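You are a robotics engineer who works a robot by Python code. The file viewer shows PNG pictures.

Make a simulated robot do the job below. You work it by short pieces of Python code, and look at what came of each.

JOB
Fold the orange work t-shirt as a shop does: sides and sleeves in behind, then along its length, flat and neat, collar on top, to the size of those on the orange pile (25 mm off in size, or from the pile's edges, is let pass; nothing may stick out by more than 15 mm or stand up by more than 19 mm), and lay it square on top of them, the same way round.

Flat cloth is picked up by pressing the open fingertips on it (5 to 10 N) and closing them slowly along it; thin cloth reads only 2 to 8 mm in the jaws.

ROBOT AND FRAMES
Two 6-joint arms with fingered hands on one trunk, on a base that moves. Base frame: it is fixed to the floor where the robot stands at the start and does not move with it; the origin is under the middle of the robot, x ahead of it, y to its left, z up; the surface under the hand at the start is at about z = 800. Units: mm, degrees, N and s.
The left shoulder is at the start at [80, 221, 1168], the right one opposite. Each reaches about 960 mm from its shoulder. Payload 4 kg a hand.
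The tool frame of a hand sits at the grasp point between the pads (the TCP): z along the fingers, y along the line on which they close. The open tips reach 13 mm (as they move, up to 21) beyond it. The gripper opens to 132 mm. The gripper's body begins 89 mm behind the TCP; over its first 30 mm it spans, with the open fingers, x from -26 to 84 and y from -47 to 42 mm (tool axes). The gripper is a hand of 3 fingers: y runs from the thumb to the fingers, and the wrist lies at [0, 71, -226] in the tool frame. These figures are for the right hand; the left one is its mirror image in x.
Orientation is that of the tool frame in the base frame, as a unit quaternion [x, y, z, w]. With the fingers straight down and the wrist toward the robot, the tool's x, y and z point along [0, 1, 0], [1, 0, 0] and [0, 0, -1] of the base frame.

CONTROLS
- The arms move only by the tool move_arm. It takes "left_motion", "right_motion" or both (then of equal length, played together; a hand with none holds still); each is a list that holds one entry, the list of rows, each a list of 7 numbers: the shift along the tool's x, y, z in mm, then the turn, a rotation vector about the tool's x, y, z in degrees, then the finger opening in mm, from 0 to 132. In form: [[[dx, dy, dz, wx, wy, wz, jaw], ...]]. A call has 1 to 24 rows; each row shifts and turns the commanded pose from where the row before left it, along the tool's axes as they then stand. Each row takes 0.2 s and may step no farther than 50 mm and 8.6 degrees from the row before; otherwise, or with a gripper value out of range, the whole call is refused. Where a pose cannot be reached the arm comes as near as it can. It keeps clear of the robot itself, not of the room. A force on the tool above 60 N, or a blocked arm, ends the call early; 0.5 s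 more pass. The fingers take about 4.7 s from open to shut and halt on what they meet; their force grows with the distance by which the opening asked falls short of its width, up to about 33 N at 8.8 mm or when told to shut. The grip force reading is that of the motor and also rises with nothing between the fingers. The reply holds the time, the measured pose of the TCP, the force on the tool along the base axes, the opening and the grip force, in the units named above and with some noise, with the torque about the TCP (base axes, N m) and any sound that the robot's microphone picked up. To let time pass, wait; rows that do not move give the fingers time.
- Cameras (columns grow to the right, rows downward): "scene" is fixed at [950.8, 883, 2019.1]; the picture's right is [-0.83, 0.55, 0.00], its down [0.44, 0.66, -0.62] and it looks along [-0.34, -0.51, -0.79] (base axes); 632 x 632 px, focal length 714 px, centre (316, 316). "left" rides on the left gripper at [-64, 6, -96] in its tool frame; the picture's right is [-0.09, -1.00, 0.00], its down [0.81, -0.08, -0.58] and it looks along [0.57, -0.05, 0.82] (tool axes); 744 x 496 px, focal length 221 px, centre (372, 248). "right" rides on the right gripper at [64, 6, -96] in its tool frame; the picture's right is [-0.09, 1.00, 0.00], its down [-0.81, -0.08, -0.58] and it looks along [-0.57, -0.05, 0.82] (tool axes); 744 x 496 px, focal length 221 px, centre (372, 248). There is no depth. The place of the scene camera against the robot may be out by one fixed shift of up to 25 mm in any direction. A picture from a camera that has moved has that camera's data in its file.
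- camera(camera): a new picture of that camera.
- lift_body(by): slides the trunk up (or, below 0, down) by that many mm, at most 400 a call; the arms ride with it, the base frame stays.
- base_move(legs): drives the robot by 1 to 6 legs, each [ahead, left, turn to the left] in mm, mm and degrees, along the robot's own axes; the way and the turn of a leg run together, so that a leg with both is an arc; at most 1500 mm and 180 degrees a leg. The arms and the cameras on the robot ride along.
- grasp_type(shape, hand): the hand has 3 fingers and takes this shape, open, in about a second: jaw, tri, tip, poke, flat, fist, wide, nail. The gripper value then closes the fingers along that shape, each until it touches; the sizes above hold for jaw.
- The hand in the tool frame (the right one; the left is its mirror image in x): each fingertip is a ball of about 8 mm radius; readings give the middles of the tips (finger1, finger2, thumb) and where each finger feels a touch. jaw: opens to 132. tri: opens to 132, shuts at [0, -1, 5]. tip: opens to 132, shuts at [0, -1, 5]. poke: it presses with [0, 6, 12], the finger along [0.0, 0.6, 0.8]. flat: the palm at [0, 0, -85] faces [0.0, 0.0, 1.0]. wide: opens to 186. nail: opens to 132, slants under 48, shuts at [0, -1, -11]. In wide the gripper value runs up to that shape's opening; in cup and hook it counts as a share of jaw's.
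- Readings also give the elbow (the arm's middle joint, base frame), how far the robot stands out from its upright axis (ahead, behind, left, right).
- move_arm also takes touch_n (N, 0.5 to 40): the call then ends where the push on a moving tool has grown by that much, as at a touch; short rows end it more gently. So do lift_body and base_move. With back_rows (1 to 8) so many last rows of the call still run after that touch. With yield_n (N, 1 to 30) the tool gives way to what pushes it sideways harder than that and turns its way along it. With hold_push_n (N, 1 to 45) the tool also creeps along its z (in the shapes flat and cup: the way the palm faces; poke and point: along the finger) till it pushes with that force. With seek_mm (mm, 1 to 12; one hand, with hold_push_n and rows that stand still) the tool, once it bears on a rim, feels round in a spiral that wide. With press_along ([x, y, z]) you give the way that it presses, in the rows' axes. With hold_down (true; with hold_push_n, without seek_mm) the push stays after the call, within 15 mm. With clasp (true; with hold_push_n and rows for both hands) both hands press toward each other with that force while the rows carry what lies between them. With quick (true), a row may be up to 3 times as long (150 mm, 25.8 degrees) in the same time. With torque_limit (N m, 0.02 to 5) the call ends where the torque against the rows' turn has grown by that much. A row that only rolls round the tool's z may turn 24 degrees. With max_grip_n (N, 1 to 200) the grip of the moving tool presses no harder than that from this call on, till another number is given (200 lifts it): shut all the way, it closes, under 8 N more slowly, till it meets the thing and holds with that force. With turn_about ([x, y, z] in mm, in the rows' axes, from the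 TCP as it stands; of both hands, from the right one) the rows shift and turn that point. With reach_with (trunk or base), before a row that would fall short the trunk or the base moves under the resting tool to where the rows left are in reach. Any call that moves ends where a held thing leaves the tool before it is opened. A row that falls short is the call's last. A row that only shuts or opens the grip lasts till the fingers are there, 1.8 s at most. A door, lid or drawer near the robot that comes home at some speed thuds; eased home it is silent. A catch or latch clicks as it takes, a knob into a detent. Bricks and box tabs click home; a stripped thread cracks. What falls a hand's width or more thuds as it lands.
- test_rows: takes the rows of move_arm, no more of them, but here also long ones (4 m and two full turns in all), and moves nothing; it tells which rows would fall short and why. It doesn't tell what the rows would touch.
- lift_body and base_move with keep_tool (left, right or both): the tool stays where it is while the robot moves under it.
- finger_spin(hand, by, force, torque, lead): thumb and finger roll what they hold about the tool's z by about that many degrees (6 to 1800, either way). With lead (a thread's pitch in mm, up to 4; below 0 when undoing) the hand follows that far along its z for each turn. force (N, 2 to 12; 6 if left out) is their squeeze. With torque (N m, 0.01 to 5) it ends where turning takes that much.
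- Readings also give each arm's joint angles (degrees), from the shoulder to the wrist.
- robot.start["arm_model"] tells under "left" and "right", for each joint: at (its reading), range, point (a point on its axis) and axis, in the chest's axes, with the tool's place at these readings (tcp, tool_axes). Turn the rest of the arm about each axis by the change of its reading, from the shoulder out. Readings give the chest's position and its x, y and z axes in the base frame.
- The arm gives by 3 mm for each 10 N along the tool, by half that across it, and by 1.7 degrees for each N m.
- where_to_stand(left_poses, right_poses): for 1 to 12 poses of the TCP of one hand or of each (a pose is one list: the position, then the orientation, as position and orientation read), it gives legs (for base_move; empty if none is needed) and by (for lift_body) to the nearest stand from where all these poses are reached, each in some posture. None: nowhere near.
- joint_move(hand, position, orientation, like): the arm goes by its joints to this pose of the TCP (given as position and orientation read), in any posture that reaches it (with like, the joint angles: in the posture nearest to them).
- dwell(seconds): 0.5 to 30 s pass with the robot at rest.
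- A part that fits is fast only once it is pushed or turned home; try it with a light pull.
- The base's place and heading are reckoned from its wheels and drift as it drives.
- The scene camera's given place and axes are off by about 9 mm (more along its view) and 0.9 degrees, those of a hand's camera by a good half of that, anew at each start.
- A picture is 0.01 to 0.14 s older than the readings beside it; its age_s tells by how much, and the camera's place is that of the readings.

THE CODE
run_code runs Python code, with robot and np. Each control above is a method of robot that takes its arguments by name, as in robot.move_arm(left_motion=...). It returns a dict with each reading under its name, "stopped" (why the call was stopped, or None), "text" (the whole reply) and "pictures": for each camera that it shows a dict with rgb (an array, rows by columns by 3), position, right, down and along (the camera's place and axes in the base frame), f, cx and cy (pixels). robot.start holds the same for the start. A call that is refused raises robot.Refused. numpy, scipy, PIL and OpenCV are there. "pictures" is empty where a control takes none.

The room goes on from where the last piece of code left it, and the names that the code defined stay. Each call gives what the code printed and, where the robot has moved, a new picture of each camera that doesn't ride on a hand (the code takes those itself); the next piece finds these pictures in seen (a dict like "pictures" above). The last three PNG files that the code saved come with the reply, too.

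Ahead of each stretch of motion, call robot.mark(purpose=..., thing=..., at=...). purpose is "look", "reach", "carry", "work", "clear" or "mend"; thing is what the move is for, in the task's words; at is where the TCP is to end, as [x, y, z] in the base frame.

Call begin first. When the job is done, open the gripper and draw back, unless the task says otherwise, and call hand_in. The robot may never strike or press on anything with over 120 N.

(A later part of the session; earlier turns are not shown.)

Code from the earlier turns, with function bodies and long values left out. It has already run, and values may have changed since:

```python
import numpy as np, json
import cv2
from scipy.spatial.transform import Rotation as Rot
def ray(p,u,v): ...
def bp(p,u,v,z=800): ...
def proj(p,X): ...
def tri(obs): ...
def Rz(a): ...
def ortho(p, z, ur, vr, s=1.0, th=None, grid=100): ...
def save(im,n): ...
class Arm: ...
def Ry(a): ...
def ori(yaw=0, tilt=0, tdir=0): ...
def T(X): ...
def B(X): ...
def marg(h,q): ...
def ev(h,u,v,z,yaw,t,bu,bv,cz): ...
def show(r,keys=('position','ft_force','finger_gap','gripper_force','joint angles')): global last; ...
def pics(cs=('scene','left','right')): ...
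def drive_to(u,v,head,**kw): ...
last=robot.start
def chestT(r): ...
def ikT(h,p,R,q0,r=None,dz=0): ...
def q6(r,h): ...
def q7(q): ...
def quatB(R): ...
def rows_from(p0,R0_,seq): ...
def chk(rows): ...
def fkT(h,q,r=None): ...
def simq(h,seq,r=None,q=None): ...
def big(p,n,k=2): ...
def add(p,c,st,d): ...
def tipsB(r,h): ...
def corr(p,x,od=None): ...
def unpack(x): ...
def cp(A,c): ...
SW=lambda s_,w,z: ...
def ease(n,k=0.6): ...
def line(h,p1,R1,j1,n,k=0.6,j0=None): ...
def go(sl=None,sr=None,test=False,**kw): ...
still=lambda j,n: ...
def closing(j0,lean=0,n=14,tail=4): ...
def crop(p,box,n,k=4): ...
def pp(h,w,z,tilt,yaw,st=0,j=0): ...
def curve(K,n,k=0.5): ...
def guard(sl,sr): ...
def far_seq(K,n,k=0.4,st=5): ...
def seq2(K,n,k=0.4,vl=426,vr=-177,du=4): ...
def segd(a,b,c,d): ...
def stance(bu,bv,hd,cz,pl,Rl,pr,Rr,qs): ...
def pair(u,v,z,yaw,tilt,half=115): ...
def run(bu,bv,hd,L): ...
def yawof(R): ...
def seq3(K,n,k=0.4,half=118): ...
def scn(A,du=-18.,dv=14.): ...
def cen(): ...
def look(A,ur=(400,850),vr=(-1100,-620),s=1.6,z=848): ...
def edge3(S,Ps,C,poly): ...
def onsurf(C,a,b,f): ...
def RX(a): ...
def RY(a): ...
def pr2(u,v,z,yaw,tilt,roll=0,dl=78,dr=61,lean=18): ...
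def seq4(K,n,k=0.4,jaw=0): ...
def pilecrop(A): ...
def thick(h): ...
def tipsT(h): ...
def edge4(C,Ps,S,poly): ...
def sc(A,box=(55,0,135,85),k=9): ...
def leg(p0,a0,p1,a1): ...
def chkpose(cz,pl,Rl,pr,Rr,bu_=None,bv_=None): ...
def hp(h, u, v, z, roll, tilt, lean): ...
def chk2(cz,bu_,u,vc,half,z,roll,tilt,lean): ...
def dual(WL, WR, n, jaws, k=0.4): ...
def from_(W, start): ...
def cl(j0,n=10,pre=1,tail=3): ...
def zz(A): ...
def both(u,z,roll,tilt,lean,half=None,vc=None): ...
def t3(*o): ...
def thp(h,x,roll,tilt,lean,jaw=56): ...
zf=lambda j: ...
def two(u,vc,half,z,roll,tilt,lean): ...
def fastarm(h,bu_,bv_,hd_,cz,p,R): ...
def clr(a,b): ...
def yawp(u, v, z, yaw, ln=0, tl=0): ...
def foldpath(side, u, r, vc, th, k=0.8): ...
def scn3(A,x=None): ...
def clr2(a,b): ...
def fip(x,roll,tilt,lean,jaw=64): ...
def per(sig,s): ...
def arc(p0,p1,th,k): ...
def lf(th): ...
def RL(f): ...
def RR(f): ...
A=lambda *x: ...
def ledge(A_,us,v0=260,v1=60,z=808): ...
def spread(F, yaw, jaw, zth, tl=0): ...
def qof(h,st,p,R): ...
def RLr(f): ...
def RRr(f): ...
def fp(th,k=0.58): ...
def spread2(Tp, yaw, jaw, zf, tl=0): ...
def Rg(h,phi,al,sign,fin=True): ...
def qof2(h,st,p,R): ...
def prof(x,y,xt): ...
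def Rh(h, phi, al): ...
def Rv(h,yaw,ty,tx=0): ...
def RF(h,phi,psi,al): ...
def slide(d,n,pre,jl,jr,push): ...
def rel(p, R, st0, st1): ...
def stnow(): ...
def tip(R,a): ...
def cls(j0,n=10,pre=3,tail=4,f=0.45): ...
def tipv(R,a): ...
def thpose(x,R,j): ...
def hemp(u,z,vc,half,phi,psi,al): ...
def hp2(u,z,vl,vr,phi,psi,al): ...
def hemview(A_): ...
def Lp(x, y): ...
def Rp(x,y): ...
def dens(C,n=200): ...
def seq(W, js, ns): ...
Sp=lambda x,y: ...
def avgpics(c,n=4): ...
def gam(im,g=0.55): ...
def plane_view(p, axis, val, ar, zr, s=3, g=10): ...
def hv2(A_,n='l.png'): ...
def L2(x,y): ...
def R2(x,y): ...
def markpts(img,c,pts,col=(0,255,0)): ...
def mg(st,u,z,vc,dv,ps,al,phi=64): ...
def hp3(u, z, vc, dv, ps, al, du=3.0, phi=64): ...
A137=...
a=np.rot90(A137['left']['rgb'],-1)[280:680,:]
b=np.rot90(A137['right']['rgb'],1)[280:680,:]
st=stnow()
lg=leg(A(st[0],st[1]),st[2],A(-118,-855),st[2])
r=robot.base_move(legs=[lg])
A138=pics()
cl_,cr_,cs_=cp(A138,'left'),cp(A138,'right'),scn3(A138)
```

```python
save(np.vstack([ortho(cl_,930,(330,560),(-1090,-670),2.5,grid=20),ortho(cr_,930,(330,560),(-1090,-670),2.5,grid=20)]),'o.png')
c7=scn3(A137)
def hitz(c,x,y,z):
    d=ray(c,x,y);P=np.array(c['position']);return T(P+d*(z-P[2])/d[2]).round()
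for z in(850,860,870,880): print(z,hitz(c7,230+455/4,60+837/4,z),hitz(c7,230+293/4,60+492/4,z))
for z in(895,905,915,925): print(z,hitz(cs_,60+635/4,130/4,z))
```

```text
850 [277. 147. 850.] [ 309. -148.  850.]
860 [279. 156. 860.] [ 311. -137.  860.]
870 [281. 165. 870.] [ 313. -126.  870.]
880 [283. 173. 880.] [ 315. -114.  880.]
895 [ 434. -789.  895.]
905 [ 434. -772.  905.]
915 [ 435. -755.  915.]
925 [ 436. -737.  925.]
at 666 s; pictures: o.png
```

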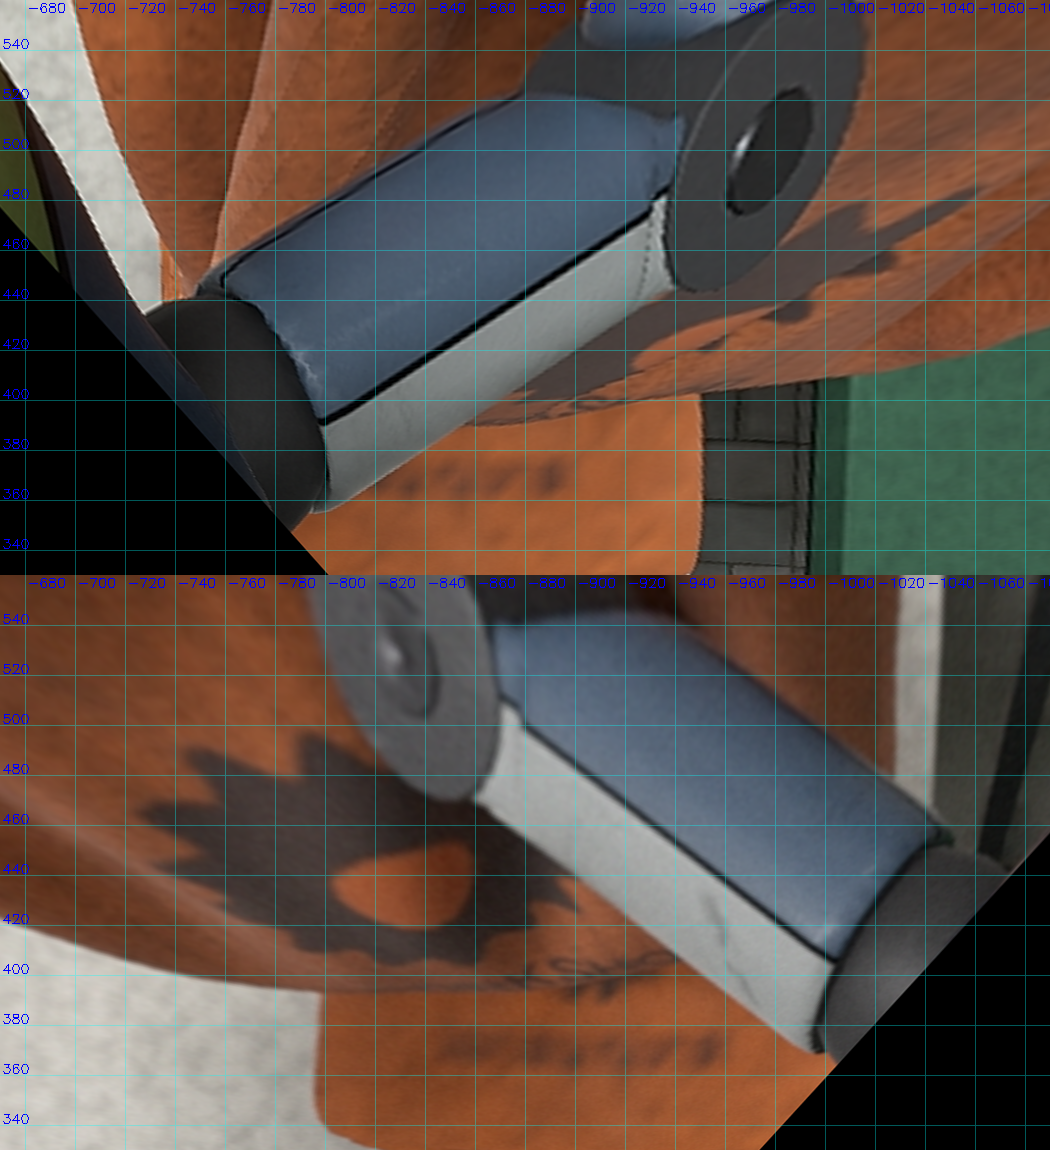

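```python
st=stnow()
path=[(338,1130,68,45),(362,1114,74,46),(428,1052,88,49),(498,983,103,53),(563,920,120,58),(605,888,132,62),(630,875,140,65)]
print([mg(st,u,z,-878,94.5,ps,al) for u,z,ps,al in path])
robot.mark(purpose='carry',thing='folded orange work t-shirt onto the orange pile',at=B(A(630,-785,875)).tolist())
wp=[hp3(345,1175,-880,94.5,58,43,0.5),hp3(336,1136,-878,94.5,66,45,0.5)]
sl,sr=dual([w[0] for w in wp],[w[1] for w in wp],10,0,k=0.5)
print([qof2('left',st,*s_[:2])[0] for s_ in sl[::3]],[qof2('right',st,*s_[:2])[0] for s_ in sr[::3]])
if guard(sl,sr):
    go(sl,sr)
    A139=pics()
    cl_,cr_,cs_=cp(A139,'left'),cp(A139,'right'),scn3(A139)
    save(np.hstack([A139['left']['rgb'],A139['right']['rgb']]),'l.png');crop(A139['scene'],(110,0,310,110),'s.png',6)
    save(np.vstack([ortho(cl_,850,(280,520),(-1090,-670),2.5,grid=20),ortho(cr_,850,(280,520),(-1090,-670),2.5,grid=20)]),'o.png')
```

```text
[11, 14, 16, 19, 22, 26, 21]
[12, 9, 9, 10] [15, 12, 11, 13]
t 669.0 stopped None base [-447.7, -752.9, -25.1] chest [-445.3, -753.9, 1412.9]
  left T [ 336.5 -784.5 1136. ] F [-1.3 -0.2 -5.5] gap 15.5 gf 32.9 q [15.2, -19.0, 0.0, 137.4, 69.9, -97.4, -0.7]
  right T [ 335.8 -973.3 1135.6] F [-0.4  0.4  1.2] gap 8.3 gf 32.6 q [14.3, -15.9, 0.0, 134.9, 71.5, -100.1, -1.0]
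at 670 s; pictures: scene, l.png, s.png, o.png
```

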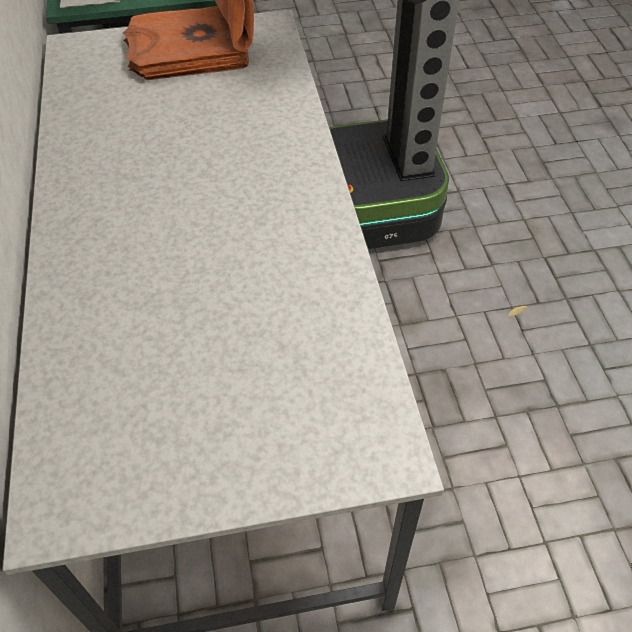

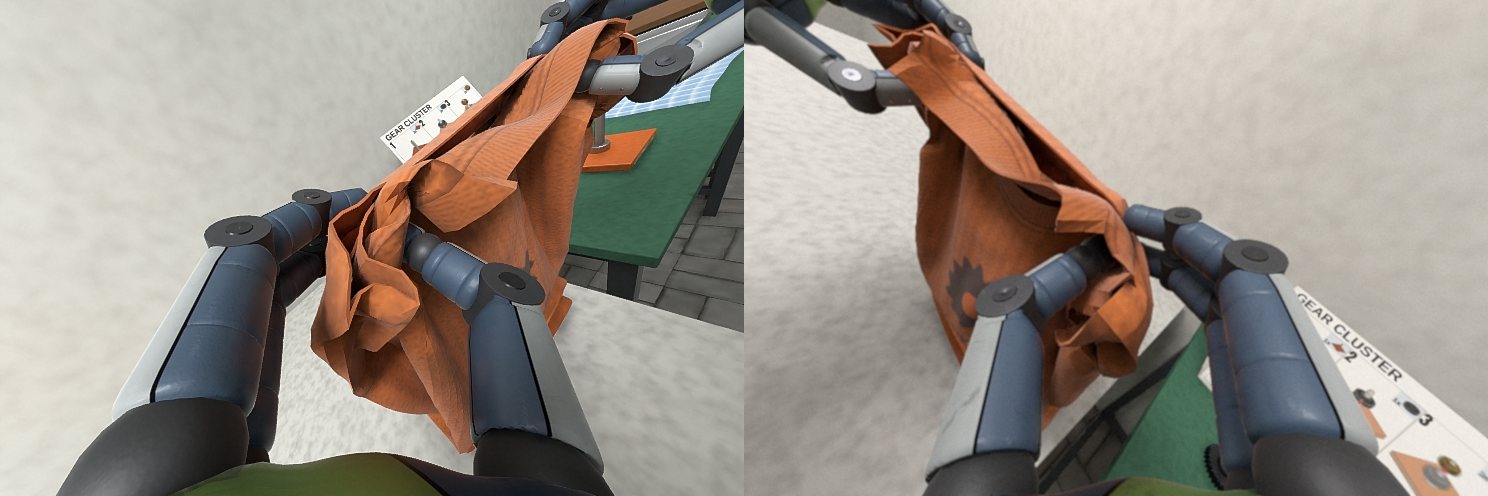

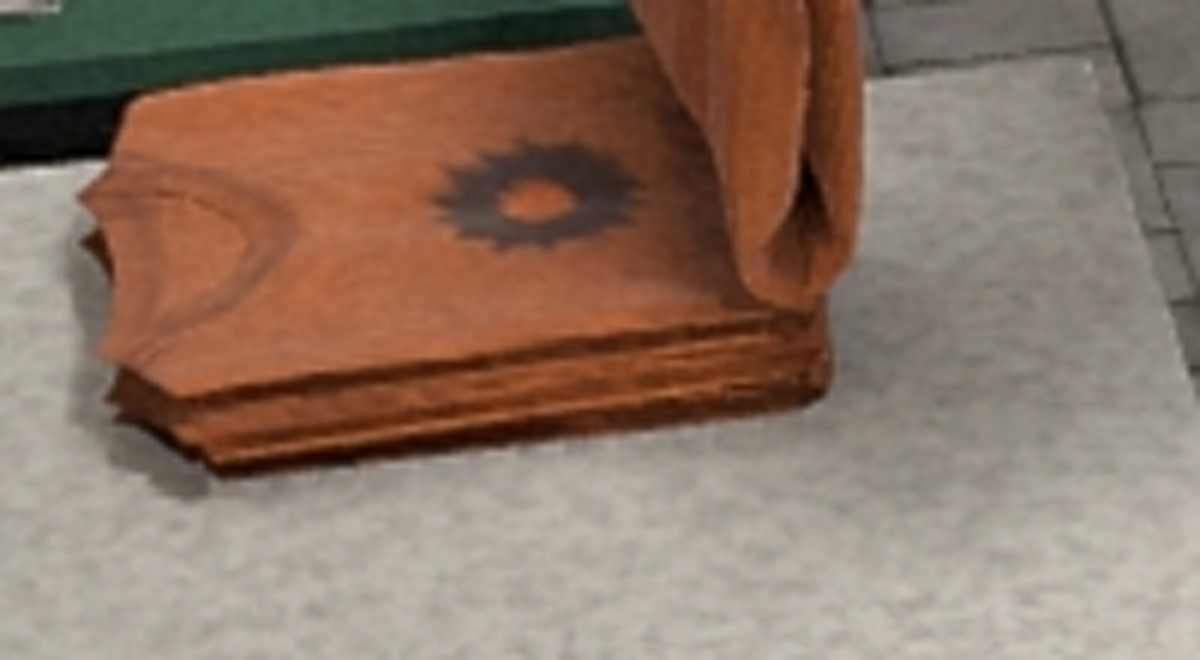

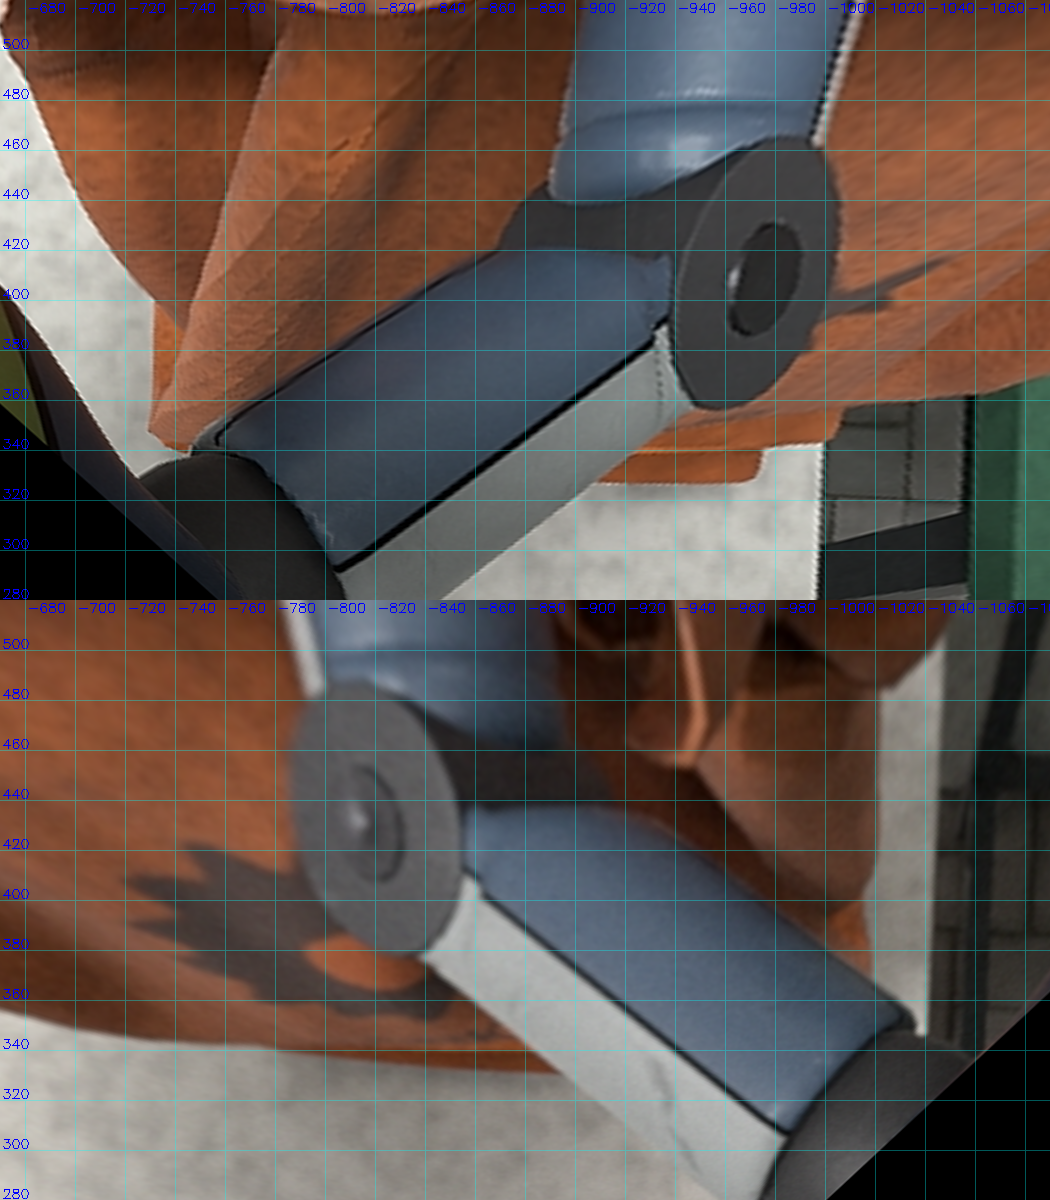

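```python
path=[(336,1124,69,46),(370,1108,77,47),(438,1053,90,50),(508,985,104,54),(545,948,113,56)]
wp=[hp3(u,z,-876.5,94.5,ps,al,0.5) for u,z,ps,al in path]
sl,sr=dual([w[0] for w in wp],[w[1] for w in wp],22,0,k=0.3)
print([qof2('left',st,*s_[:2])[0] for s_ in sl[::3]],[qof2('right',st,*s_[:2])[0] for s_ in sr[::3]])
if guard(sl,sr):
    go(sl,sr)
    A140=pics()
    cl_,cr_,cs_=cp(A140,'left'),cp(A140,'right'),scn3(A140)
    save(np.hstack([A140['left']['rgb'],A140['right']['rgb']]),'l.png');crop(A140['scene'],(110,0,310,110),'s.png',6)
    save(np.vstack([ortho(cl_,862,(280,520),(-1090,-670),2.5,grid=20),ortho(cr_,862,(280,520),(-1090,-670),2.5,grid=20)]),'o.png')
```

```text
[11, 15, 17, 17, 19, 20, 21, 22] [13, 15, 15, 16, 18, 19, 20, 21]
t 677.8 stopped None base [-447.7, -752.9, -25.1] chest [-443.0, -754.9, 1412.9]
  left T [ 545.1 -782.4  948. ] F [-1.4 -0.9 -4. ] gap 15.0 gf 32.9 q [6.0, 13.8, 0.0, 86.7, 60.2, -93.9, 27.4]
  right T [ 543.9 -971.3  948.3] F [-0.7  1.6  0.1] gap 8.3 gf 33.0 q [3.5, 16.0, 0.0, 83.6, 60.6, -94.3, 26.1]
at 679 s; pictures: scene, l.png, s.png, o.png
```

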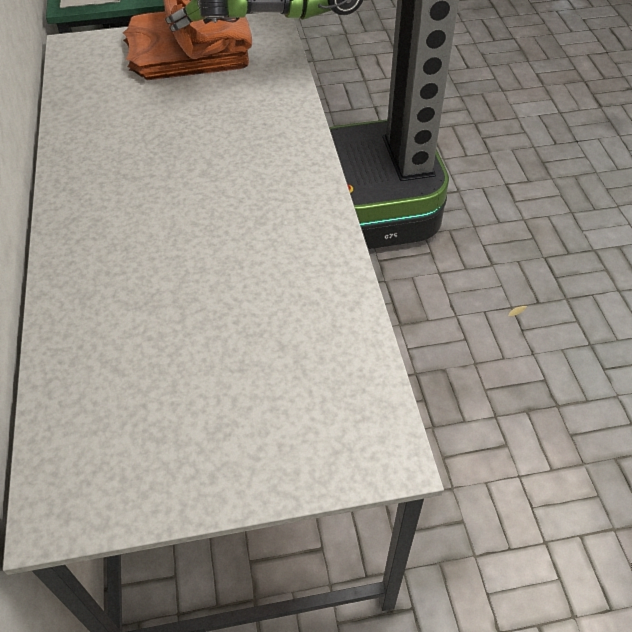

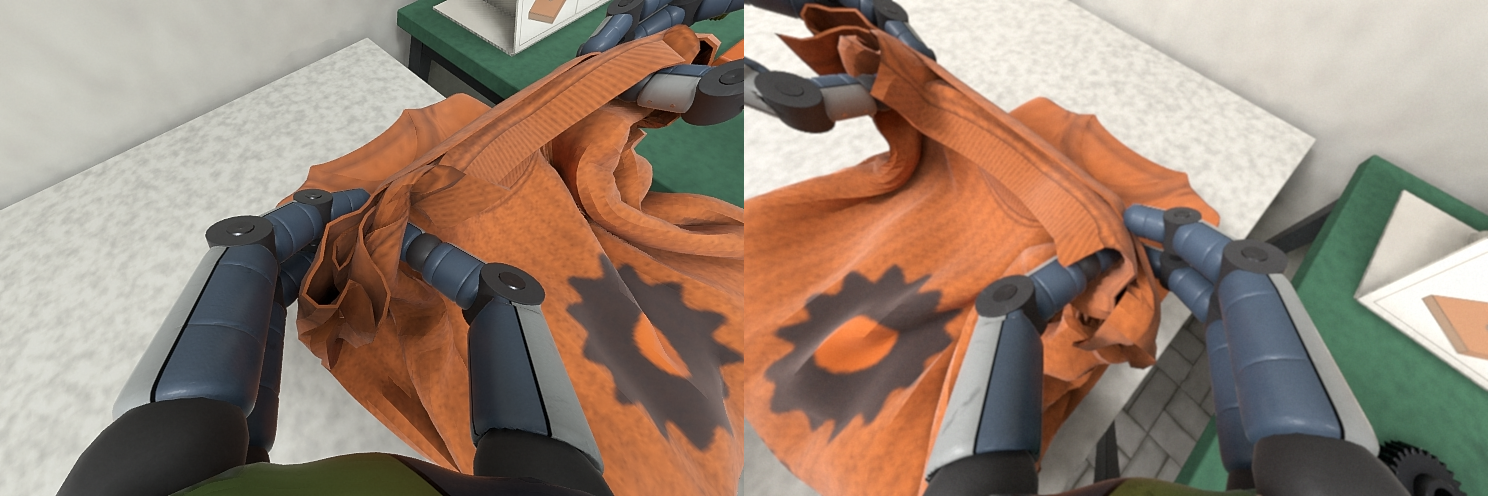

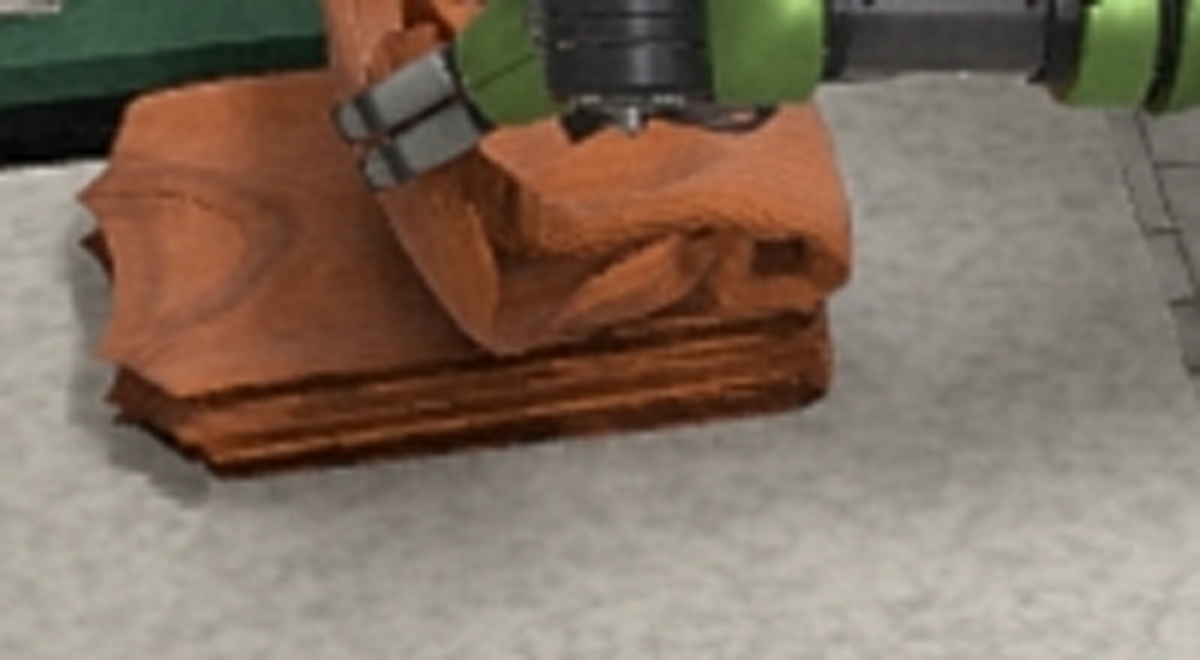

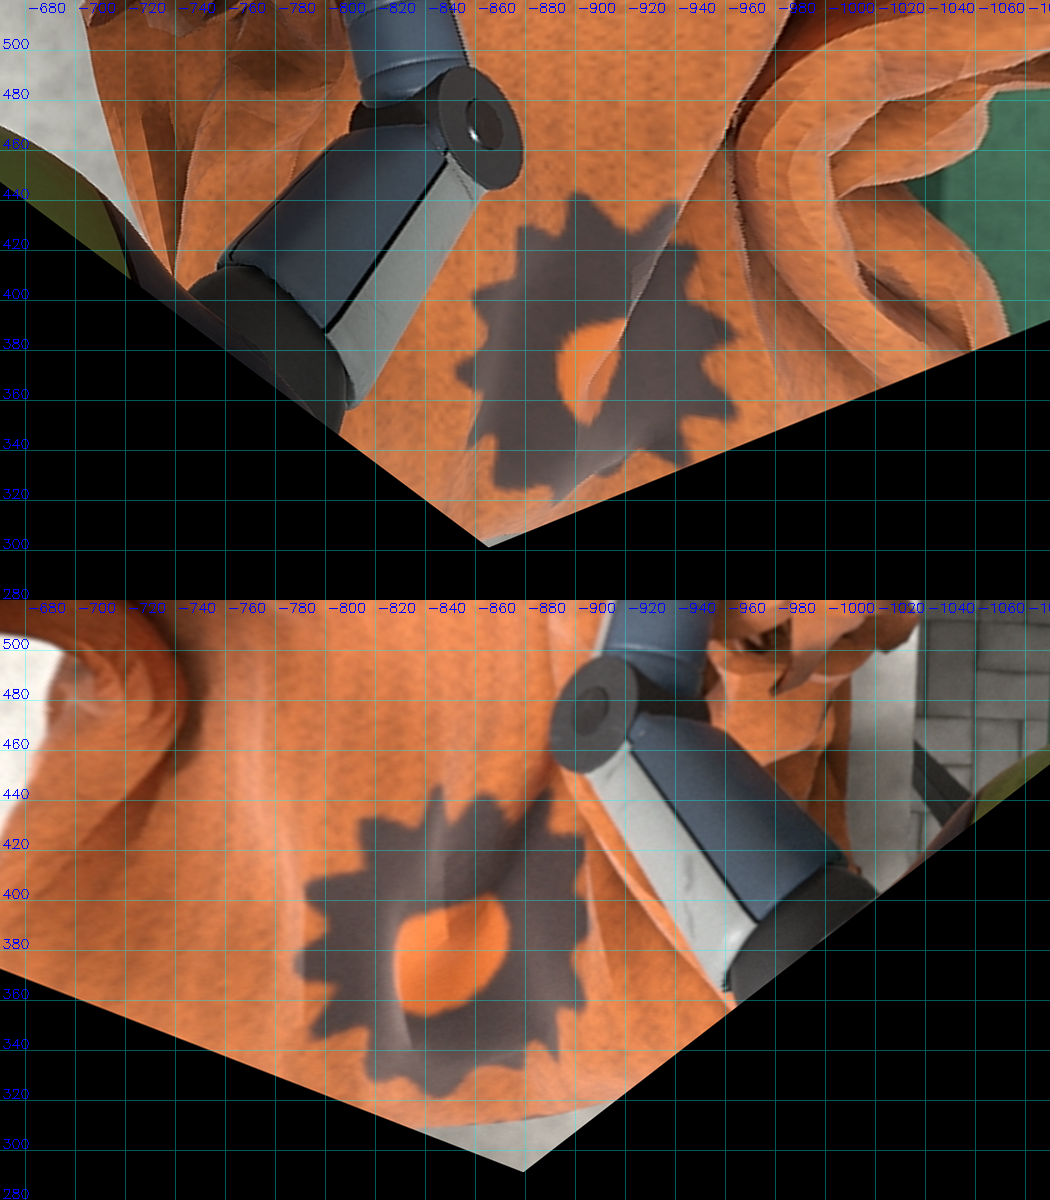

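```python
path=[(582,918,122,58),(614,896,131,61),(634,884,138,64)]
wp=[hp3(u,z,-876.5,95,ps,al,0.5) for u,z,ps,al in path]
sl,sr=dual([w[0] for w in wp],[w[1] for w in wp],14,0,k=0.4)
print([qof2('left',st,*s_[:2])[0] for s_ in sl[::3]+sl[-1:]],[qof2('right',st,*s_[:2])[0] for s_ in sr[::3]+sr[-1:]])
if guard(sl,sr):
    go(sl,sr)
    A141=pics()
    cl_,cr_,cs_=cp(A141,'left'),cp(A141,'right'),scn3(A141)
    big(A141['left'],'l.png',2);big(A141['right'],'r.png',2);crop(A141['scene'],(110,0,310,110),'s.png',6)
```

```text
[22, 22, 23, 25, 27, 28] [21, 22, 24, 26, 29, 25]
t 685.8 stopped None base [-447.8, -752.9, -25.1] chest [-442.6, -755.2, 1412.9]
  left T [ 634.5 -782.2  884.1] F [-2.6 -1.4 -1.9] gap 15.0 gf 32.5 q [3.3, 39.1, 0.0, 43.1, 55.2, -88.2, 34.7]
  right T [ 633.2 -972.7  884.3] F [-1.6  2.2  1.6] gap 8.2 gf 33.6 q [0.7, 43.4, 0.0, 35.2, 55.3, -87.0, 30.9]
at 687 s; pictures: scene, l.png, r.png, s.png
```

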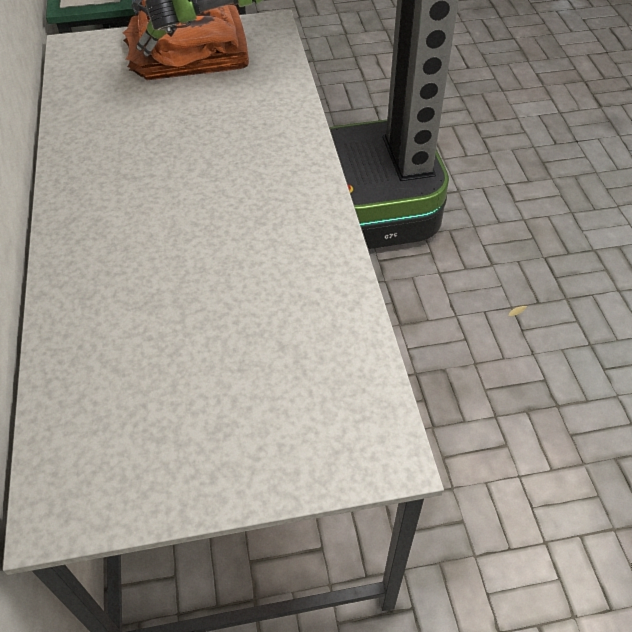

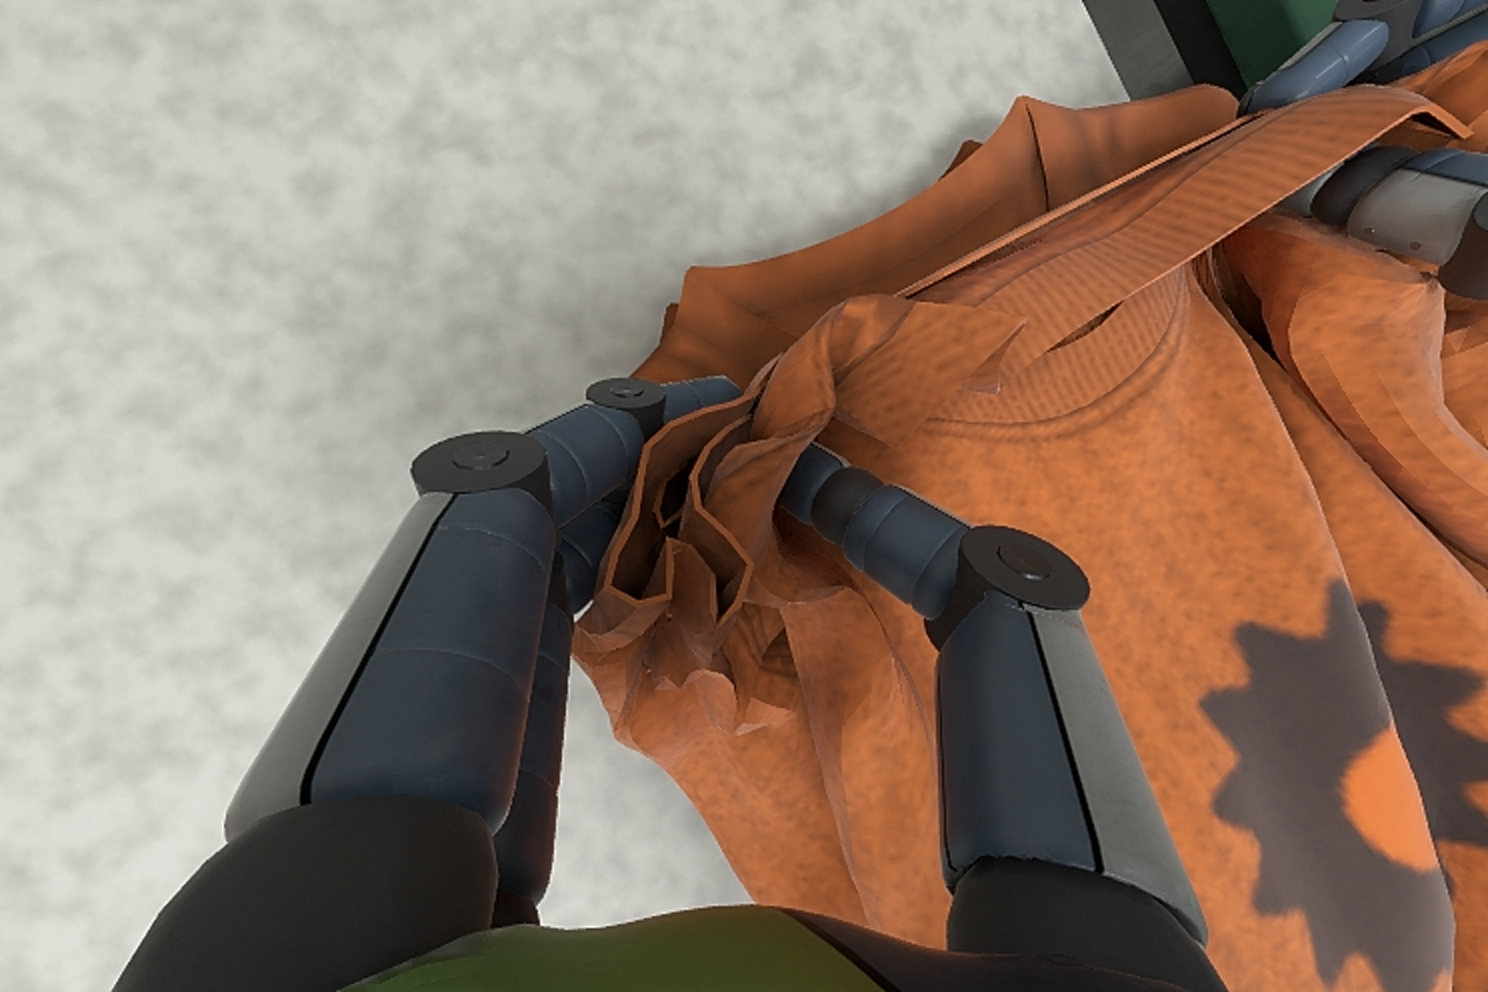

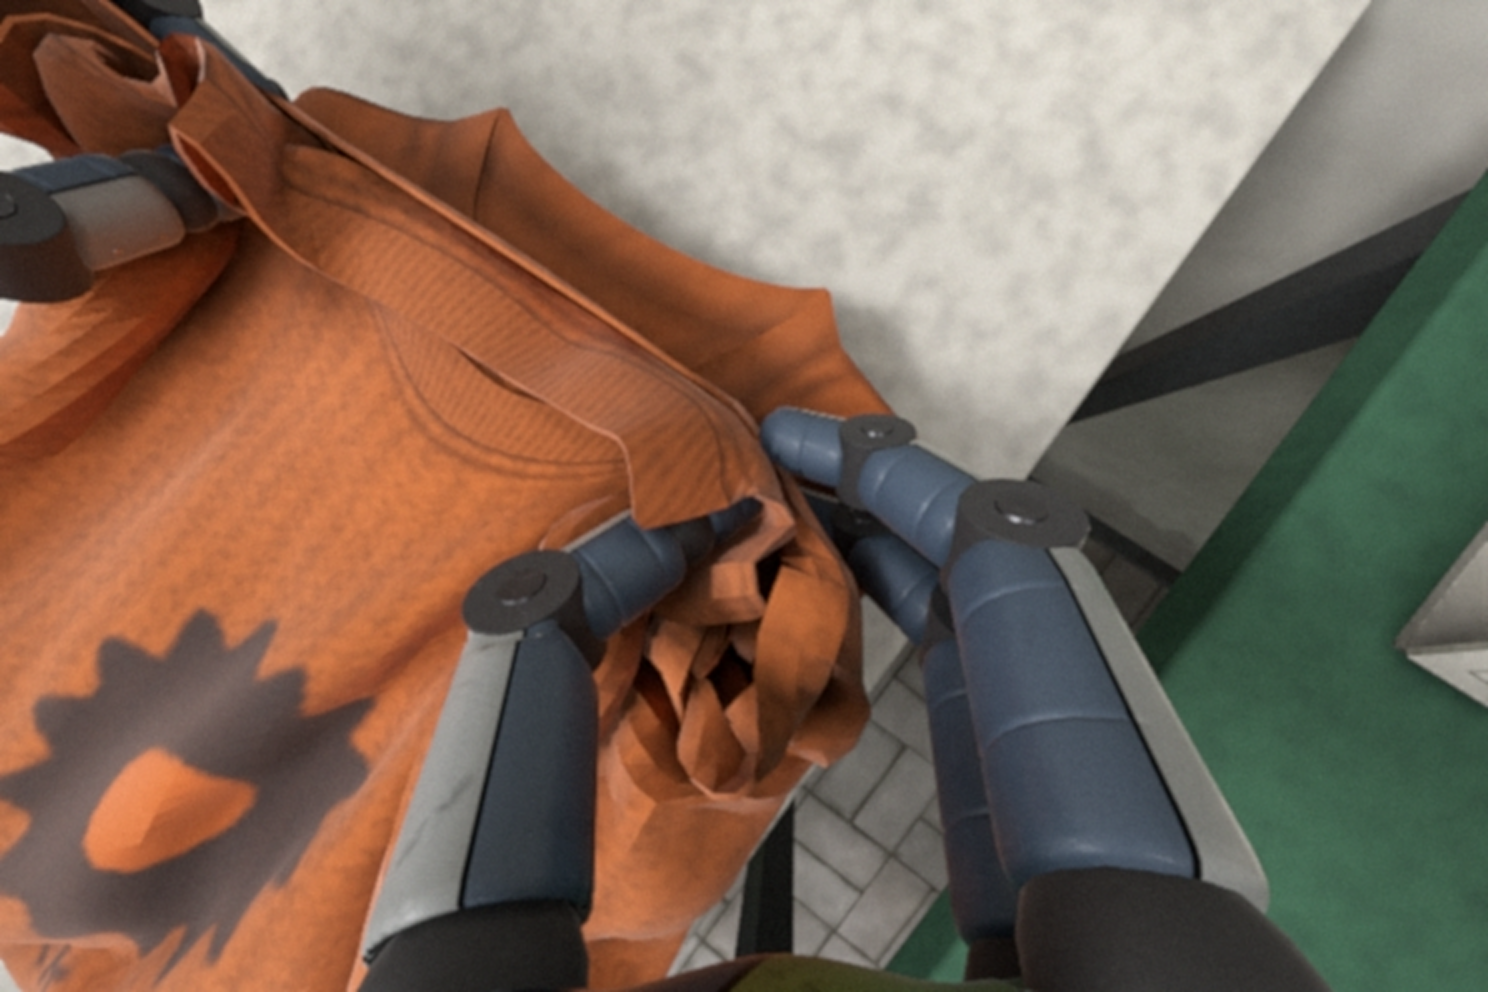

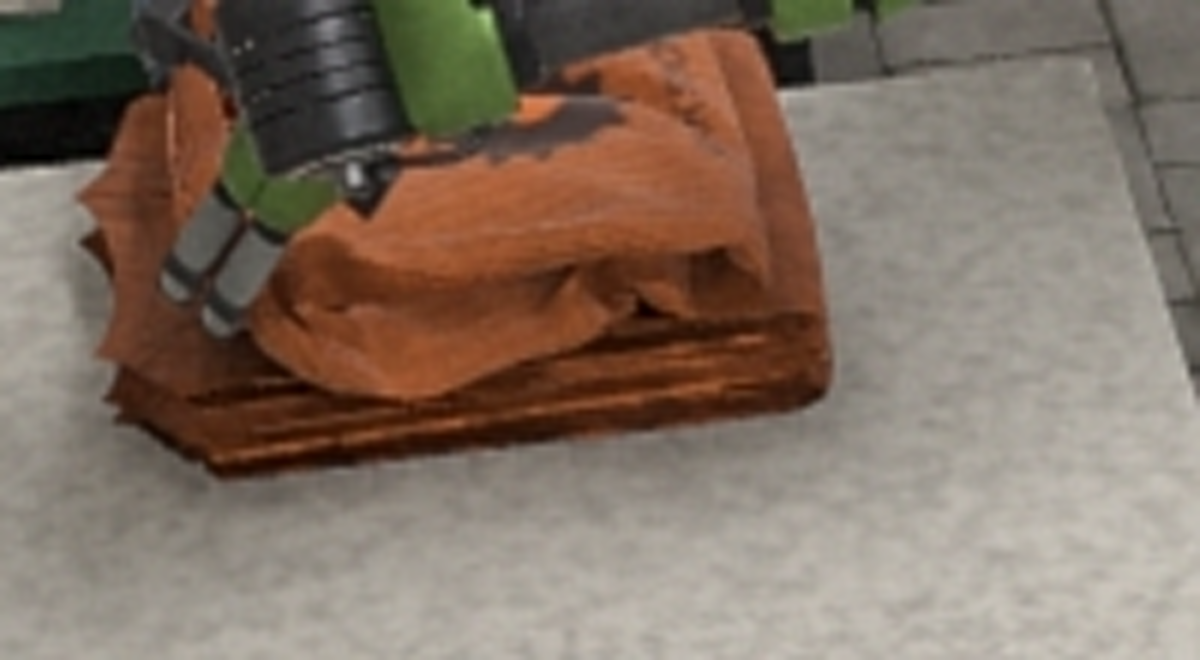

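```python
def mg2(st,u,z,vc,dv,ps,al,phi=64): return [qof2(h,st,A(u,vc+s*dv,z),RF(h,phi,ps,al))[0] for h,s in(('left',1),('right',-1))]
for st_ in [(30,-740,0,1400),(30,-740,0,1500),(110,-740,0,1450),(110,-740,0,1560),(30,-740,0,1300)]:
    print(st_)
    for ps in(150,165,180,195):
        print('  ',ps,[(al,mg2(st_,625,878,-877,95,ps,al)) for al in(38,48,58)])
print({k:last[k] for k in last if 'stands' in k or 'out' in k})
```

```text
(30, -740, 0, 1400)
   150 [(38, [11, -18]), (48, [16, -30]), (58, [21, -20])]
   165 [(38, [6, -43]), (48, [13, -3]), (58, [16, -31])]
   180 [(38, [-20, -68]), (48, [1, -33]), (58, [14, -1])]
   195 [(38, [-44, -91]), (48, [-29, -65]), (58, [-15, -39])]
(30, -740, 0, 1500)
   150 [(38, [-17, -44]), (48, [18, -6]), (58, [31, 8])]
   165 [(38, [-42, -72]), (48, [-16, -36]), (58, [8, -2])]
   180 [(38, [-68, -98]), (48, [-46, -69]), (58, [-25, -37])]
   195 [(38, [-93, -124]), (48, [-76, -101]), (58, [-60, -76])]
(110, -740, 0, 1450)
   150 [(38, [12, -28]), (48, [18, -53]), (58, [25, -25])]
   165 [(38, [9, -37]), (48, [14, -27]), (58, [18, -47])]
   180 [(38, [3, -57]), (48, [11, -20]), (58, [14, -25])]
   195 [(38, [-22, -77]), (48, [-3, -46]), (58, [13, -13])]
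(110, -740, 0, 1560)
   150 [(38, [-7, -33]), (48, [27, 5]), (58, [35, 9])]
   165 [(38, [-31, -60]), (48, [-4, -23]), (58, [29, 11])]
   180 [(38, [-57, -86]), (48, [-33, -54]), (58, [-10, -21])]
   195 [(38, [-83, -113]), (48, [-63, -87]), (58, [-45, -58])]
(30, -740, 0, 1300)
   150 [(38, [7, -79]), (48, [11, -77]), (58, [14, -59])]
   165 [(38, [5, -82]), (48, [8, -65]), (58, [10, -70])]
   180 [(38, [5, -87]), (48, [7, -64]), (58, [7, -51])]
   195 [(38, [-6, -91]), (48, [6, -73]), (58, [6, -54])]
{"left joints allow a turn about the tool's z of": [220.0, -110.0], "right joints allow a turn about the tool's z of": [110.0, -220.0], 'stands out': [780.0, 290.0, 310.0, 290.0]}
at 687 s; pictures: none, as the robot has not moved
```

```python
st=stnow()
for bu,cz in((-118,1200),(-118,1290),(-85,1240),(-85,1320)):
    st_=(bu,st[1],st[2],cz);print(st_)
    for ps in(165,180,195):
        print('  ',ps,[(al,mg2(st_,625,878,-877,95,ps,al)) for al in(55,65,75,85)])
def cframe(h,ps,al,phi=64):
    R0=RF(h,64,0,0);c=R0.T@A(-1,0,0);o=R0.T@A(0,1 if h=='left' else -1,0);R=RF(h,phi,ps,al);return (R@c).round(2),(R@o).round(2),R[:,2].round(2)
for a in((138,64),(165,65),(180,65),(180,80),(195,80),(180,45)): print(a,cframe('left',*a))
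# table leg from the hand camera pictures
print(T(cp(A139,'left')['position']))
save(ortho(cp(A139,'left'),802,(120,420),(-1150,-850),3,grid=20),'o.png')
crop(A138['scene'],(270,0,470,260),'s.png',4)
```

```text
(-118, -868.0175035018392, -2.1000000000000014, 1200)
   165 [(55, [3, -6]), (65, [2, 5]), (75, [3, 4]), (85, [3, 4])]
   180 [(55, [-30, -42]), (65, [-13, -25]), (75, [5, -7]), (85, [3, 9])]
   195 [(55, [-64, -76]), (65, [-53, -65]), (75, [-42, -54]), (85, [-30, -42])]
(-118, -868.0175035018392, -2.1000000000000014, 1290)
   165 [(55, [-9, -21]), (65, [11, 1]), (75, [11, 13]), (85, [12, 13])]
   180 [(55, [-46, -57]), (65, [-25, -38]), (75, [-9, -21]), (85, [6, -6])]
   195 [(55, [-81, -93]), (65, [-67, -79]), (75, [-53, -64]), (85, [-39, -51])]
(-85, -868.0175035018392, -2.1000000000000014, 1240)
   165 [(55, [0, 2]), (65, [1, 2]), (75, [2, 3]), (85, [3, 4])]
   180 [(55, [-14, -26]), (65, [4, -7]), (75, [1, 4]), (85, [0, 2])]
   195 [(55, [-48, -60]), (65, [-35, -48]), (75, [-23, -34]), (85, [-10, -21])]
(-85, -868.0175035018392, -2.1000000000000014, 1320)
   165 [(55, [6, -5]), (65, [8, 10]), (75, [9, 11]), (85, [11, 12])]
   180 [(55, [-31, -42]), (65, [-9, -21]), (75, [8, -3]), (85, [9, 14])]
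   195 [(55, [-66, -78]), (65, [-51, -62]), (75, [-35, -47]), (85, [-21, -33])]
(138, 64) (array([ 0.4, -0.2,  0.9]), array([-0.7,  0.6,  0.5]), array([ 0.5, -0.4, -0.8]))
(165, 65) (array([ 0.8, -0.2,  0.6]), array([-0.4,  0.5,  0.7]), array([ 0.1, -0.4, -0.9]))
(180, 65) (array([ 0.9, -0.2,  0.4]), array([-0.2,  0.5,  0.8]), array([-0.2, -0.4, -0.9]))
(180, 80) (array([ 0.8, -0.3,  0.4]), array([-0.3,  0.3,  0.9]), array([-0.1, -0.2, -1. ]))
(195, 80) (array([ 0.9, -0.3,  0.2]), array([-0.1,  0.3,  0.9]), array([-0.3, -0.2, -0.9]))
(180, 45) (array([ 0.9, -0.1,  0.3]), array([-0.1,  0.8,  0.6]), array([-0.3, -0.6, -0.7]))
[ 243.8 -741.4 1185.2]
at 687 s; pictures: o.png, s.png
```

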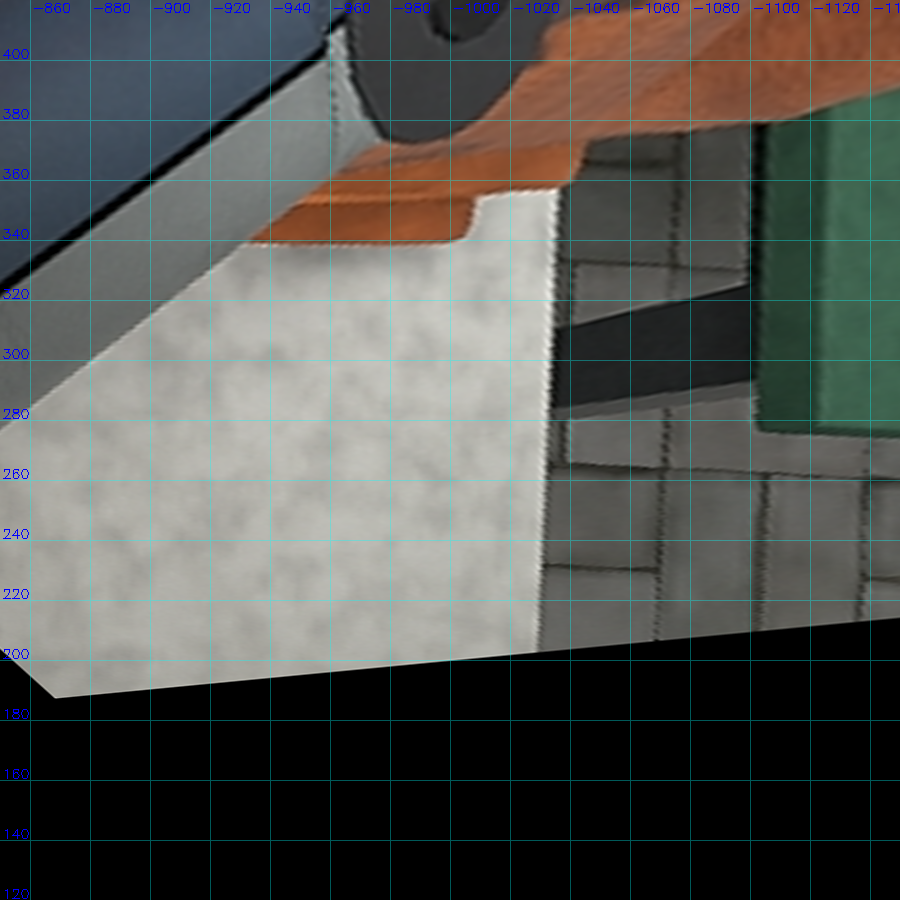

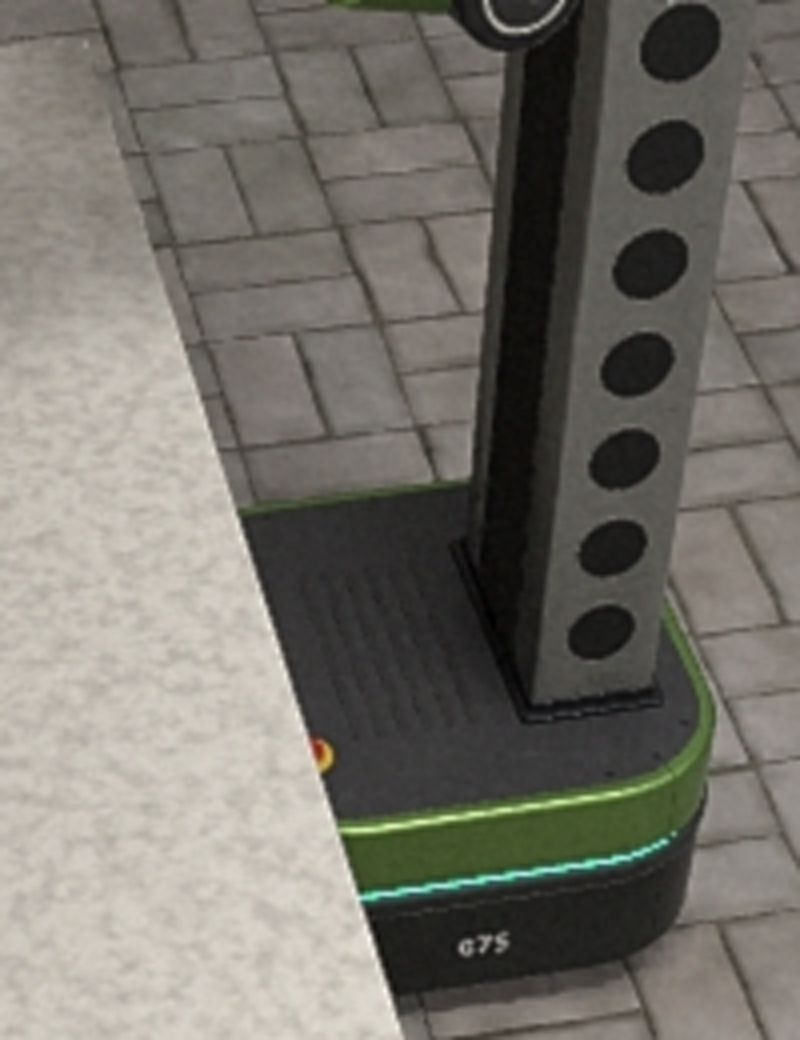

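```python
def RC(h,p,g,y=0):
    # tool attitude from the cloth's frame at the pinch: collar direction pitched p up, yawed y outward; outboard strip raised by g
    s=1 if h=='left' else -1
    R0=RF(h,64,180,0)
    return Rot.from_euler('z',s*y,degrees=True).as_matrix()@Rot.from_euler('y',-p,degrees=True).as_matrix()@Rot.from_euler('x',s*g,degrees=True).as_matrix()@R0
def mgc(st,u,z,p,g,y=0,vc=-877,dv=95): return min(qof2(h,st,A(u,vc+s*dv,z),RC(h,p,g,y))[0] for h,s in(('left',1),('right',-1)))
for cz in(1200,1250,1300):
    st_=(st[0],st[1],st[2],cz);print(cz,mg2(st_,634,884,-877,95,138,64))
    for y in(0,20):
        for p in(15,25,35):
            print('  y',y,'p',p,[(g,mgc(st_,632,876,p,g,y)) for g in(50,60,70,80,90)])
```

```text
1200 [9, 9]
  y 0 p 15 [(50, -34), (60, -20), (70, -10), (80, -3), (90, 0)]
  y 0 p 25 [(50, -13), (60, 3), (70, 12), (80, 13), (90, 13)]
  y 0 p 35 [(50, 7), (60, 11), (70, 13), (80, 14), (90, 15)]
  y 20 p 15 [(50, 21), (60, 22), (70, 22), (80, 21), (90, 21)]
  y 20 p 25 [(50, 21), (60, 23), (70, 23), (80, 22), (90, 21)]
  y 20 p 35 [(50, 23), (60, 24), (70, 25), (80, 25), (90, 24)]
1250 [12, 13]
  y 0 p 15 [(50, -44), (60, -30), (70, -19), (80, -11), (90, -7)]
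  y 0 p 25 [(50, -24), (60, -6), (70, 8), (80, 17), (90, 18)]
  y 0 p 35 [(50, -4), (60, 14), (70, 16), (80, 19), (90, 20)]
  y 20 p 15 [(50, 5), (60, 24), (70, 25), (80, 26), (90, 24)]
  y 20 p 25 [(50, 23), (60, 26), (70, 27), (80, 27), (90, 27)]
  y 20 p 35 [(50, 25), (60, 27), (70, 29), (80, 29), (90, 29)]
1300 [16, 17]
  y 0 p 15 [(50, -57), (60, -42), (70, -30), (80, -21), (90, -16)]
  y 0 p 25 [(50, -37), (60, -19), (70, -4), (80, 8), (90, 24)]
  y 0 p 35 [(50, -17), (60, 4), (70, 21), (80, 23), (90, 26)]
  y 20 p 15 [(50, -9), (60, 1), (70, 7), (80, 8), (90, 5)]
  y 20 p 25 [(50, 15), (60, 29), (70, 31), (80, 32), (90, 32)]
  y 20 p 35 [(50, 27), (60, 31), (70, 33), (80, 35), (90, 35)]
at 687 s; pictures: none, as the robot has not moved
```

```python
for cz in(1150,1200):
    st_=(st[0],st[1],st[2],cz);print(cz,mg2(st_,634,884,-877,95,138,64))
    for y in(8,14,20):
        for p in(5,15,22):
            print('  y',y,'p',p,[(g,mgc(st_,634,876,p,g,y)) for g in(35,42,50,58)])
for h in('left','right'): print(h,T(last[h+'_elbow']) if h+'_elbow' in last else [k for k in last if 'elbow' in k])
```

```text
1150 [5, 6]
  y 8 p 5 [(35, -39), (42, -31), (50, -25), (58, -21)]
  y 8 p 15 [(35, -27), (42, -15), (50, -6), (58, 1)]
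  y 8 p 22 [(35, -18), (42, -4), (50, 8), (58, 12)]
  y 14 p 5 [(35, -21), (42, -15), (50, -10), (58, -6)]
  y 14 p 15 [(35, -8), (42, 1), (50, 9), (58, 16)]
  y 14 p 22 [(35, 2), (42, 13), (50, 15), (58, 16)]
  y 20 p 5 [(35, -3), (42, 2), (50, 6), (58, 8)]
  y 20 p 15 [(35, 9), (42, 18), (50, 19), (58, 20)]
  y 20 p 22 [(35, 16), (42, 18), (50, 20), (58, 20)]
1200 [9, 9]
  y 8 p 5 [(35, -50), (42, -42), (50, -34), (58, -29)]
  y 8 p 15 [(35, -37), (42, -25), (50, -15), (58, -6)]
  y 8 p 22 [(35, -27), (42, -13), (50, -1), (58, 10)]
  y 14 p 5 [(35, -33), (42, -26), (50, -19), (58, -14)]
  y 14 p 15 [(35, -19), (42, -9), (50, 0), (58, 8)]
  y 14 p 22 [(35, -9), (42, 3), (50, 17), (58, 18)]
  y 20 p 5 [(35, -16), (42, -9), (50, -3), (58, 0)]
  y 20 p 15 [(35, -2), (42, 7), (50, 21), (58, 22)]
  y 20 p 22 [(35, 8), (42, 19), (50, 21), (58, 22)]
left [ 236.4 -643.8 1146. ]
right [  240.4 -1103.8  1166. ]
at 687 s; pictures: none, as the robot has not moved
```

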